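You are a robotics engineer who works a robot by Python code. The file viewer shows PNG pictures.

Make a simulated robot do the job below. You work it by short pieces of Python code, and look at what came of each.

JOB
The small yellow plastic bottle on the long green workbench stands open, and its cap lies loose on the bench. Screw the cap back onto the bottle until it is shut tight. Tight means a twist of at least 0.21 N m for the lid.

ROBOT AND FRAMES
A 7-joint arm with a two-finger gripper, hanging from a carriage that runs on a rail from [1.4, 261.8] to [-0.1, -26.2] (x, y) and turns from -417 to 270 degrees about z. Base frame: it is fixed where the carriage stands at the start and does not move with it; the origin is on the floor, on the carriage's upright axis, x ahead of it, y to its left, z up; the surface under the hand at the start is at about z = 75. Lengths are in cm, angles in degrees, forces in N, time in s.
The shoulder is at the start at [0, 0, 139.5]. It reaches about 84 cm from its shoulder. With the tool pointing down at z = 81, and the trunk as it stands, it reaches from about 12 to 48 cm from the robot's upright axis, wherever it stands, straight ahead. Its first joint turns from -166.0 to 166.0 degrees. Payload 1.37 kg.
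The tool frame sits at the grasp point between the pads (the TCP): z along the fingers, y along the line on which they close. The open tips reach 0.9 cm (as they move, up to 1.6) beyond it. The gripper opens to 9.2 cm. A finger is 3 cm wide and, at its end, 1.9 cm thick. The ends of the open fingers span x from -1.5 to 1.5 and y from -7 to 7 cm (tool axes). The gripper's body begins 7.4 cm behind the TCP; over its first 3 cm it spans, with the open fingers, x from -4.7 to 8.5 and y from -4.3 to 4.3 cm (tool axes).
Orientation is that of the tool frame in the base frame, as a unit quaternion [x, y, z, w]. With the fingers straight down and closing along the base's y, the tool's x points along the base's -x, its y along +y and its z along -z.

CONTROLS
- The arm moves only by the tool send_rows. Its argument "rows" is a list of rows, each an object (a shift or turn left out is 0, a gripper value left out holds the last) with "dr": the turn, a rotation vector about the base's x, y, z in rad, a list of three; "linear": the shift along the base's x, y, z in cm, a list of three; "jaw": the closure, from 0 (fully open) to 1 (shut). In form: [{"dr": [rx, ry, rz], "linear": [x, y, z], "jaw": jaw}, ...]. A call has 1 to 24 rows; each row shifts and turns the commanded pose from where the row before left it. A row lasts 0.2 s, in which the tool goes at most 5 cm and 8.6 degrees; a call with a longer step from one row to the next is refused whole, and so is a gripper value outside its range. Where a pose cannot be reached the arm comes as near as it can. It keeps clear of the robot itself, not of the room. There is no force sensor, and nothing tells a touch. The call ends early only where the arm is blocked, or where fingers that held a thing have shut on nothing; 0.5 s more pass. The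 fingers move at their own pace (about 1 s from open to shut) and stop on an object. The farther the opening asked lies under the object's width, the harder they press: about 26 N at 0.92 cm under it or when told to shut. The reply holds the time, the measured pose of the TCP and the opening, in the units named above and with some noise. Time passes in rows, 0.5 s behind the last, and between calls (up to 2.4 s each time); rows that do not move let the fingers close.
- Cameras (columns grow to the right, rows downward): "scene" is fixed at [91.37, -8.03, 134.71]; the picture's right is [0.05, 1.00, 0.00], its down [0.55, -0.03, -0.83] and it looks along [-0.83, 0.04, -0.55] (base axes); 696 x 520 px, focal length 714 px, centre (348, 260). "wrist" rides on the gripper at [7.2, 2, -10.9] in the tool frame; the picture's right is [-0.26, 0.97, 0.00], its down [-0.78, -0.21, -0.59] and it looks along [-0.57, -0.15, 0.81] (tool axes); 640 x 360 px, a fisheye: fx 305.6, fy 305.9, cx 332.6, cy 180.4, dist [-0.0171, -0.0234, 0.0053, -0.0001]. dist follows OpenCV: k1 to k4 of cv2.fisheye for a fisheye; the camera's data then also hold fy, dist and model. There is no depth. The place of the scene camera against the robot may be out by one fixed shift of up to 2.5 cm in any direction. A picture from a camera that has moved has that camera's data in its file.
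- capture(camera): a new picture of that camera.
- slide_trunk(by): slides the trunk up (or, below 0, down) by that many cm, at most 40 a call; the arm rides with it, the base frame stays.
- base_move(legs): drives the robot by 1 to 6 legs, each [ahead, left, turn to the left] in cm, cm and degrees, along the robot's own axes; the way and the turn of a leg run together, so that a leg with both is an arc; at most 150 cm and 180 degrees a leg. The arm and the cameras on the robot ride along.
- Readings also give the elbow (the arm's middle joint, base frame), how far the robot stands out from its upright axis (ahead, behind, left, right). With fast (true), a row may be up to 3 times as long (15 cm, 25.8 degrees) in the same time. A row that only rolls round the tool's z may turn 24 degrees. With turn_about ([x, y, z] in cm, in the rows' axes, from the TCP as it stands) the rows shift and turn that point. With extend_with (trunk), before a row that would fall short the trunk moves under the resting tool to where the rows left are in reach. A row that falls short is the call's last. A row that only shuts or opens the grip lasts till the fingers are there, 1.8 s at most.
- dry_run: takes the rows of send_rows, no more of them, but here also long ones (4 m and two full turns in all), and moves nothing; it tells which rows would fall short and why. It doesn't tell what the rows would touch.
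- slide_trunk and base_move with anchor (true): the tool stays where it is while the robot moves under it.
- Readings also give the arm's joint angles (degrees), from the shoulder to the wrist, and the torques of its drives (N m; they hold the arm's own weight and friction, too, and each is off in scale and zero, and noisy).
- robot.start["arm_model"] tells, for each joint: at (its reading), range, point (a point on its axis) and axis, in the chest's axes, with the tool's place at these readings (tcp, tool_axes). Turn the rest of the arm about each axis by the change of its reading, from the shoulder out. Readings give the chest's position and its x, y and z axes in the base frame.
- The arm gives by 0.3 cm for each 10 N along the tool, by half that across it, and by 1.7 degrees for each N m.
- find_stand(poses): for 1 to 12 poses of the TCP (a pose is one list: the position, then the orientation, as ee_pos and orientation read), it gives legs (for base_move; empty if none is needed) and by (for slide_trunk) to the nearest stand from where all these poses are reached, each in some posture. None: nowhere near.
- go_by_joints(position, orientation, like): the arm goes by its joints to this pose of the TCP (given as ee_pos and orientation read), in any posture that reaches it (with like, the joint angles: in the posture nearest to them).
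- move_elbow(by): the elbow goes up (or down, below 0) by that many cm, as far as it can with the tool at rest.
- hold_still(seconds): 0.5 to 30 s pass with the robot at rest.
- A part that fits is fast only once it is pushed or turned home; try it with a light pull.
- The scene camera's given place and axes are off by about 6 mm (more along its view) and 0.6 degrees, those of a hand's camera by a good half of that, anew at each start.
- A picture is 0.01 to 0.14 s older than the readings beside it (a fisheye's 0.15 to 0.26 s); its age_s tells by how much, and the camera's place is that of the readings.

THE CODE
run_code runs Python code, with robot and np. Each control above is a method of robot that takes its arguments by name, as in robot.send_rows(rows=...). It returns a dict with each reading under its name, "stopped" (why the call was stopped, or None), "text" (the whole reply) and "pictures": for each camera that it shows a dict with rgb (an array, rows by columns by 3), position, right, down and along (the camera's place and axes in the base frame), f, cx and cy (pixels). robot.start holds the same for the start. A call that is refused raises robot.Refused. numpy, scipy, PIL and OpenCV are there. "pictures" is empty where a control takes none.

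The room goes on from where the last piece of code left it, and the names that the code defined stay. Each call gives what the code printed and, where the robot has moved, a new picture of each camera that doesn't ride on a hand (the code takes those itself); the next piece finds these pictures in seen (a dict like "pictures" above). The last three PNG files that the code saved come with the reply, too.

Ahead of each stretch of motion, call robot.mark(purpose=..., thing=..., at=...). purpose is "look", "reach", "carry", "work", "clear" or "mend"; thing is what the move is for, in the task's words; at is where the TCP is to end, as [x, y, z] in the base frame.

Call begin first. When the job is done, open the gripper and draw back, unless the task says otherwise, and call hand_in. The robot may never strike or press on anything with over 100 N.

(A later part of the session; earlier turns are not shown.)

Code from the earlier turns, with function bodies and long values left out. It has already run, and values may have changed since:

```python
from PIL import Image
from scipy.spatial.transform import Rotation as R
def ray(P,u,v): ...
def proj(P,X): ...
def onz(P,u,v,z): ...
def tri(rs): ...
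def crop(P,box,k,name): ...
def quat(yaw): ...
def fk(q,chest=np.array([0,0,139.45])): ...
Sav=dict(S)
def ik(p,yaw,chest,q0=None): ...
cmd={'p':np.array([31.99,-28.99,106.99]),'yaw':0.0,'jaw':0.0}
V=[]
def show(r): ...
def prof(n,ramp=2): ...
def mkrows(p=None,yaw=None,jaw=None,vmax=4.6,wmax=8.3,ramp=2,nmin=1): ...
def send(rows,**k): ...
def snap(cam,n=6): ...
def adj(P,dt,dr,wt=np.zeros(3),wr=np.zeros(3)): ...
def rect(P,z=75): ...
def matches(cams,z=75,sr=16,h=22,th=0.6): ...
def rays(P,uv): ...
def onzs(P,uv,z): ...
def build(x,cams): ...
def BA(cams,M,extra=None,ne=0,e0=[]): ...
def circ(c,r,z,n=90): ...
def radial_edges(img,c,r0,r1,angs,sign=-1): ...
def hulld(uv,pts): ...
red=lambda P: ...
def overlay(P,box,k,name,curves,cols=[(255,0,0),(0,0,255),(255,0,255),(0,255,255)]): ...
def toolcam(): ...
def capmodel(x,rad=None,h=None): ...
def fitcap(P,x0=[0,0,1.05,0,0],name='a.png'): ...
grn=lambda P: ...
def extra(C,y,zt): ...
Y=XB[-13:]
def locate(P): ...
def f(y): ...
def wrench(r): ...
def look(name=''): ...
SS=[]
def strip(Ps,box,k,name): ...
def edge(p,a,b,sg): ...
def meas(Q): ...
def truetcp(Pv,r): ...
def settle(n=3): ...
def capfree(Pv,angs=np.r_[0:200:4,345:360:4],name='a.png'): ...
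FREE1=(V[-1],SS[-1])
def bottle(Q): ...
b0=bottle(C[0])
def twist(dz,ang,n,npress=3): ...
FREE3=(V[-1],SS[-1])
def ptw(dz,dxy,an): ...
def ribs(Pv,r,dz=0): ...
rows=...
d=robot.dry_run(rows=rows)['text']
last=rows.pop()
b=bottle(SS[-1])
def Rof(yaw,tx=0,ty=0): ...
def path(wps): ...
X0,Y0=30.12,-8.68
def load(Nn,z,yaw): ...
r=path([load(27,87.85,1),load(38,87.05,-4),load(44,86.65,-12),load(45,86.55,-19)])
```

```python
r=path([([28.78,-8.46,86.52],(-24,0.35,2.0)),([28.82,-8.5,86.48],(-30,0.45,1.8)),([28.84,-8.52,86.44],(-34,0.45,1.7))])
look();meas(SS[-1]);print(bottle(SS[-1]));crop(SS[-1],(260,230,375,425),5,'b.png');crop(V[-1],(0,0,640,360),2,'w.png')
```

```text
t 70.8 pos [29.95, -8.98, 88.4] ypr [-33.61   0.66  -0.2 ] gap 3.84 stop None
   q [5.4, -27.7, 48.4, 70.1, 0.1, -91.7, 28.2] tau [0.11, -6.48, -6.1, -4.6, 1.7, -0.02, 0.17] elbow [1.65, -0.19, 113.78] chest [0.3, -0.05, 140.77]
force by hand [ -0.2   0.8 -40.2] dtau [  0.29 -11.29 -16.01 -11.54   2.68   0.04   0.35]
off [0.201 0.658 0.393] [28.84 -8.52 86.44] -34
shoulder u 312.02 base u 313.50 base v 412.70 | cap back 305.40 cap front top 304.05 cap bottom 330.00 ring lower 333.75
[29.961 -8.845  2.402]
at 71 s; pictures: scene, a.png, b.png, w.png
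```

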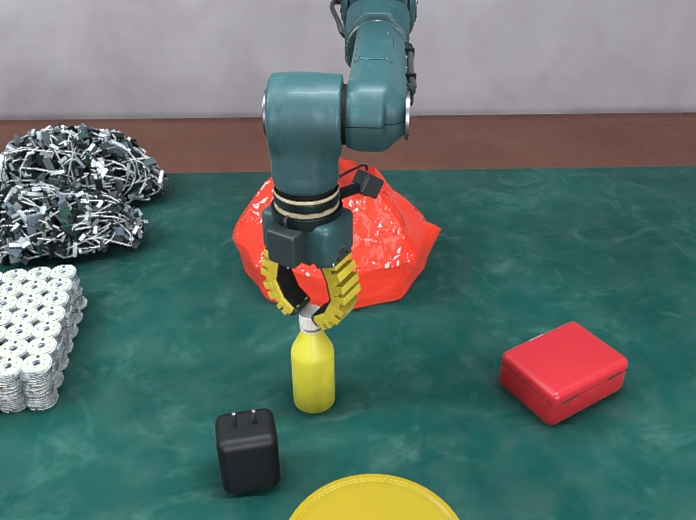

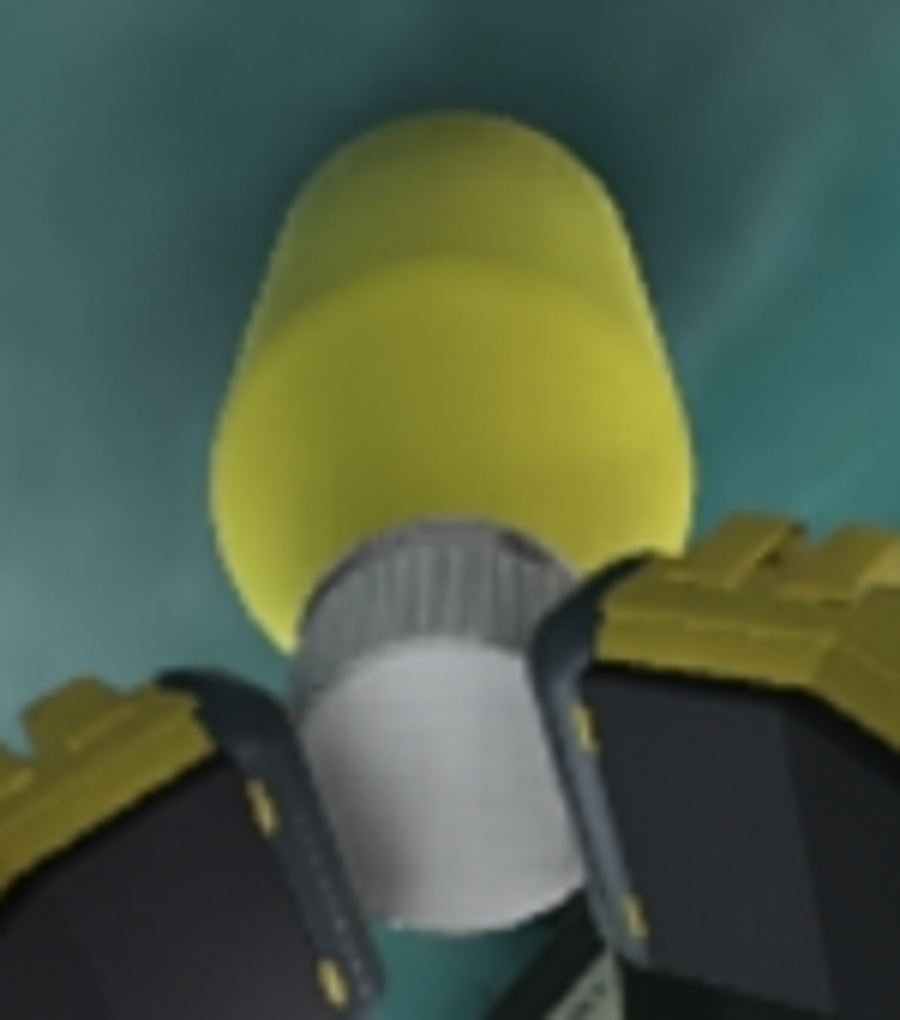

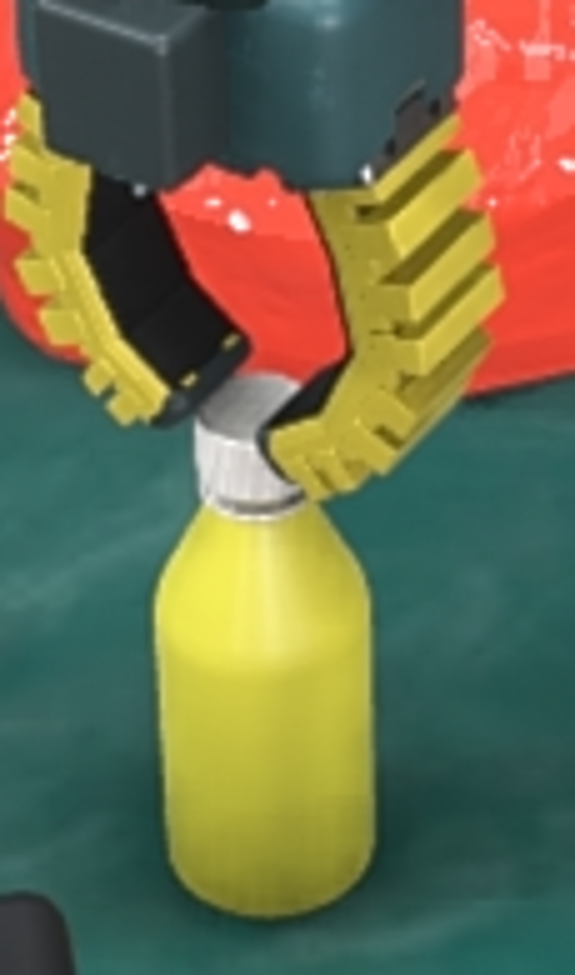

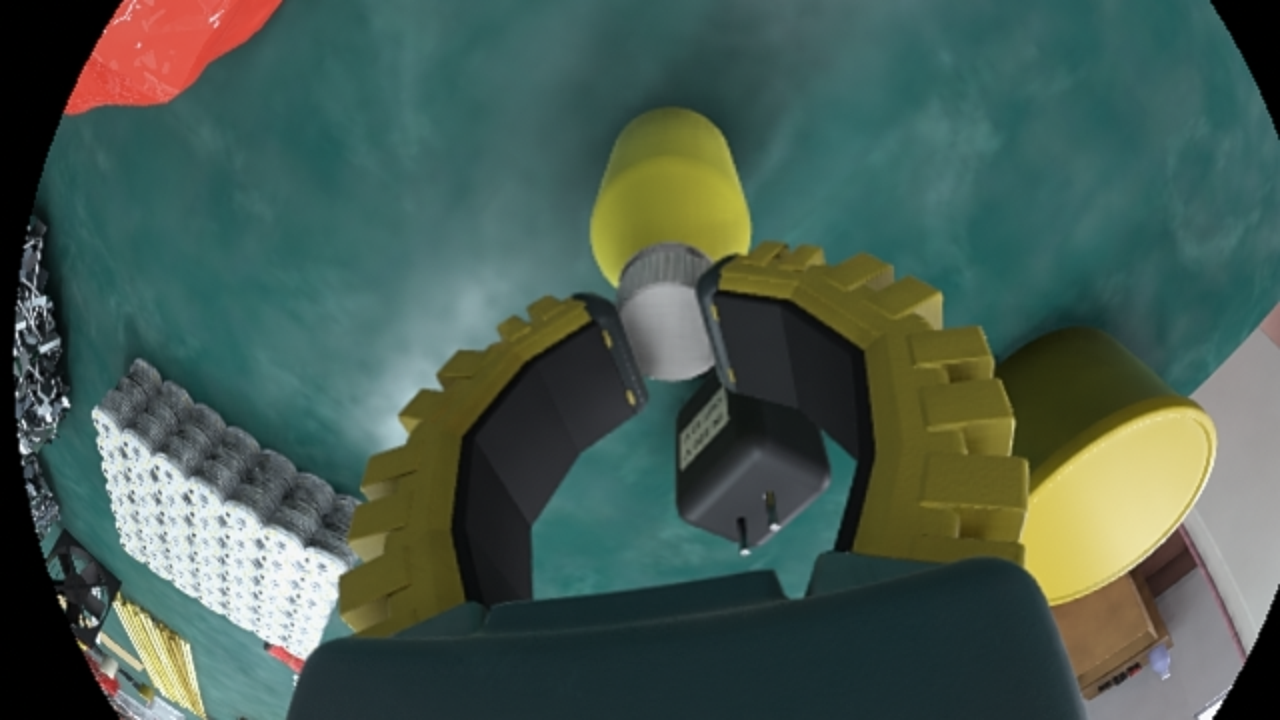

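```python
X0,Y0=29.9,-8.84
robot.mark(purpose='clear',thing='cap',at=[29.9,-8.84,102])
r=path([([29.05,-8.58,87.0],(-34,0.36,1.35)),([29.35,-8.67,87.85],(-34,0.24,0.85)),([29.65,-8.76,88.7],(-34,0.1,0.4)),([29.88,-8.83,89.5],(-34,0,0),0.75),
 ([X0,Y0,90.8],(-34,0,0),0.55),([X0,Y0,93],(-34,0,0),0.35),([X0,Y0,96],(-34,0,0),0.15),([X0,Y0,99],(-34,0,0),0.0),([X0,Y0,101],(-34,0,0)),([X0,Y0,102],(-34,0,0))])
look();meas(SS[-1]);print(bottle(SS[-1]),b0);crop(V[-1],(0,0,640,360),2,'w.png')
strip([FREE1[1],FREE3[1],SS[-1]],(292,295,336,345),12,'c.png')
Image.fromarray(np.hstack([SS[-1]['rgb'],np.clip(3*np.abs(SS[-1]['rgb'].astype(int)-Sav['rgb']),0,255).astype(np.uint8)])).save('d.png')
```

```text
t 73.4 pos [29.79, -8.95, 101.98] ypr [-34.19  -0.1   -0.33] gap 9.16 stop None
   q [5.4, -32.7, 62.6, 83.6, -0.3, -113.5, 28.8] tau [-0.38, 5.29, 9.83, 6.21, -0.88, -0.09, -0.12] elbow [2.31, -0.01, 115.93] chest [-0.05, 0.01, 140.74]
force by hand [ 0.1  0.2 -1.4] dtau [-0.2   0.48 -0.08 -0.73  0.1  -0.03  0.06]
off [-0.329  0.1   -0.189] [ 29.9   -8.84 102.  ] -34
shoulder u 312.05 base u 313.48 base v 412.50 | cap back 301.35 cap front top 303.40 cap bottom 329.40 ring lower 333.45
[29.926 -8.844  2.398] [29.843 -8.265  2.402]
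at 73 s; pictures: scene, w.png, c.png, d.png
```

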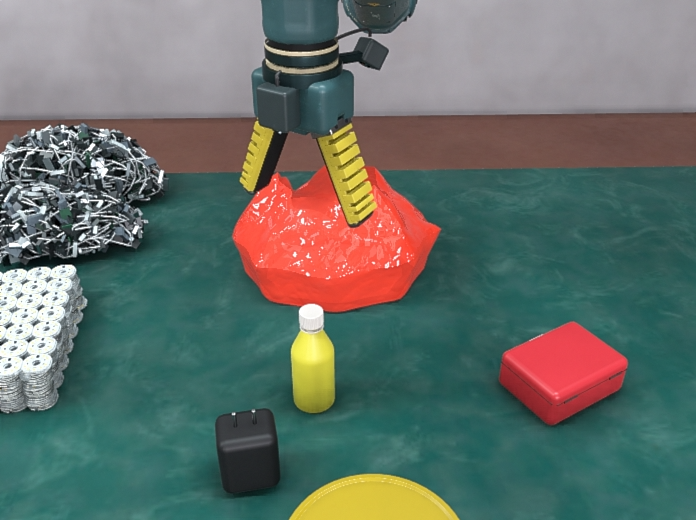

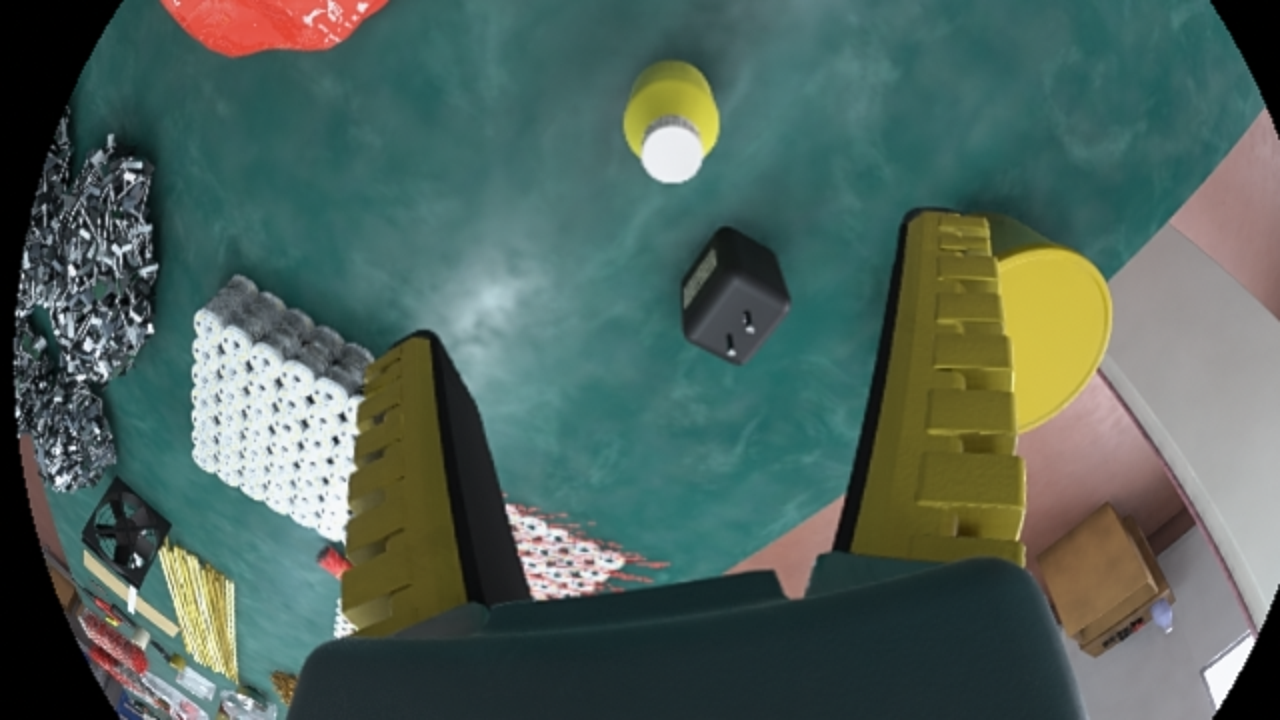

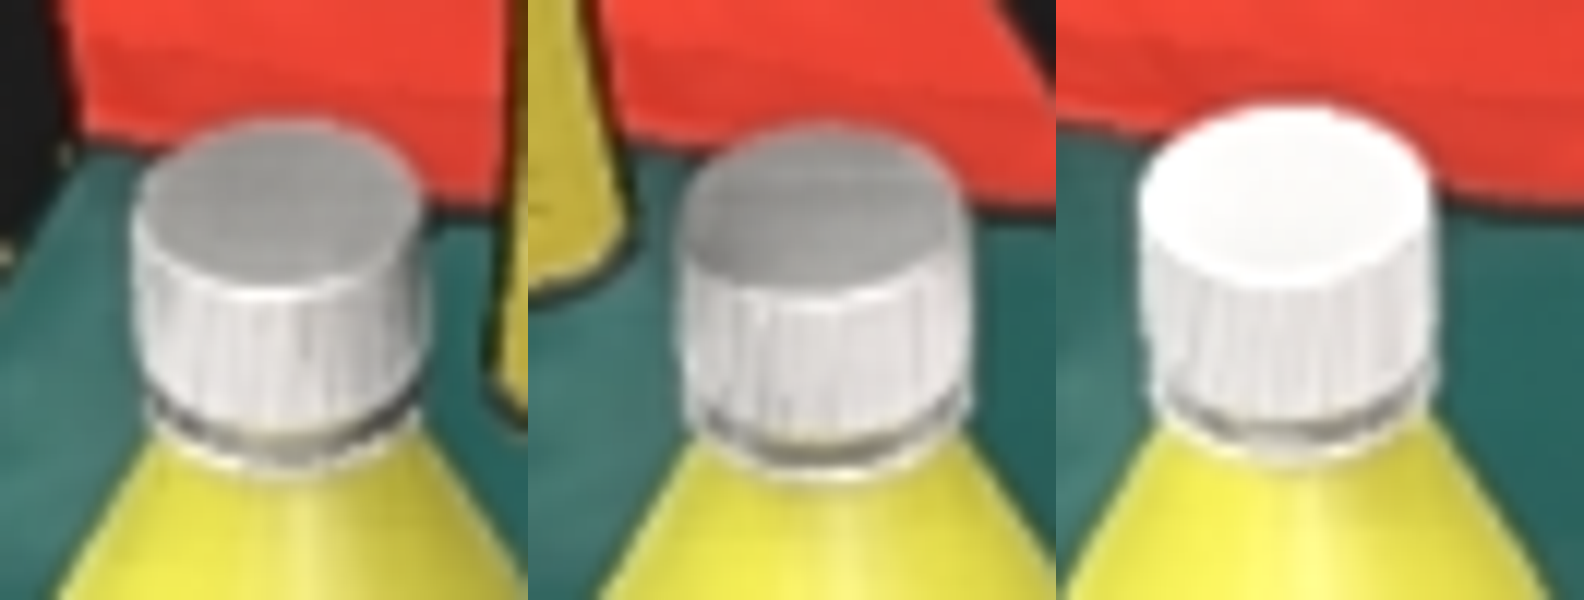

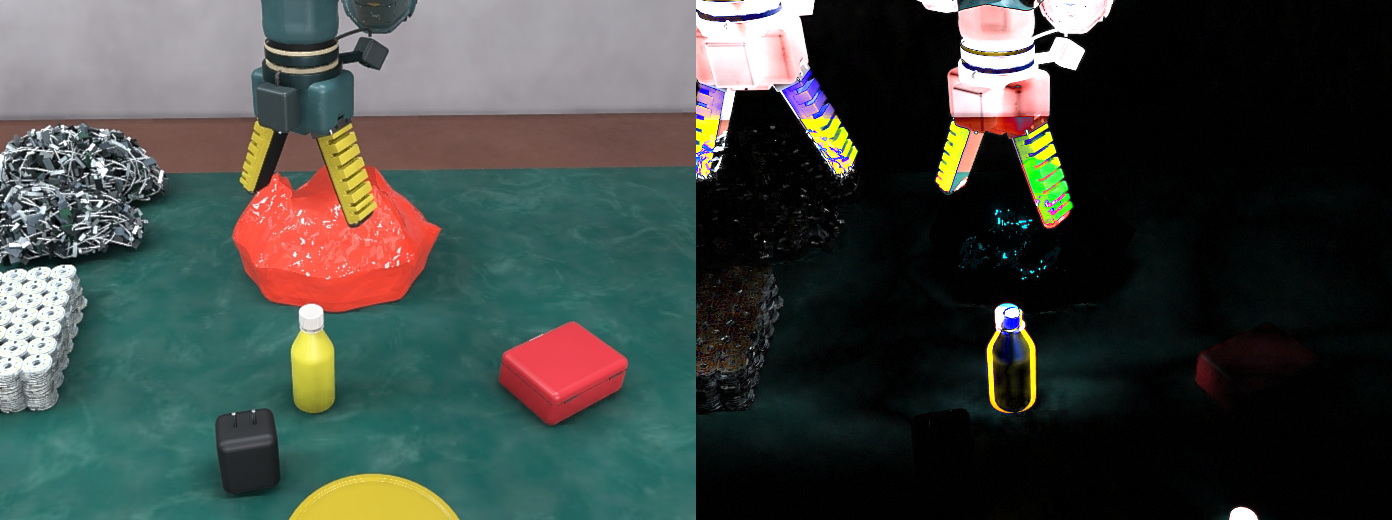

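Request:
hand_in()

```text
Handed in.
```

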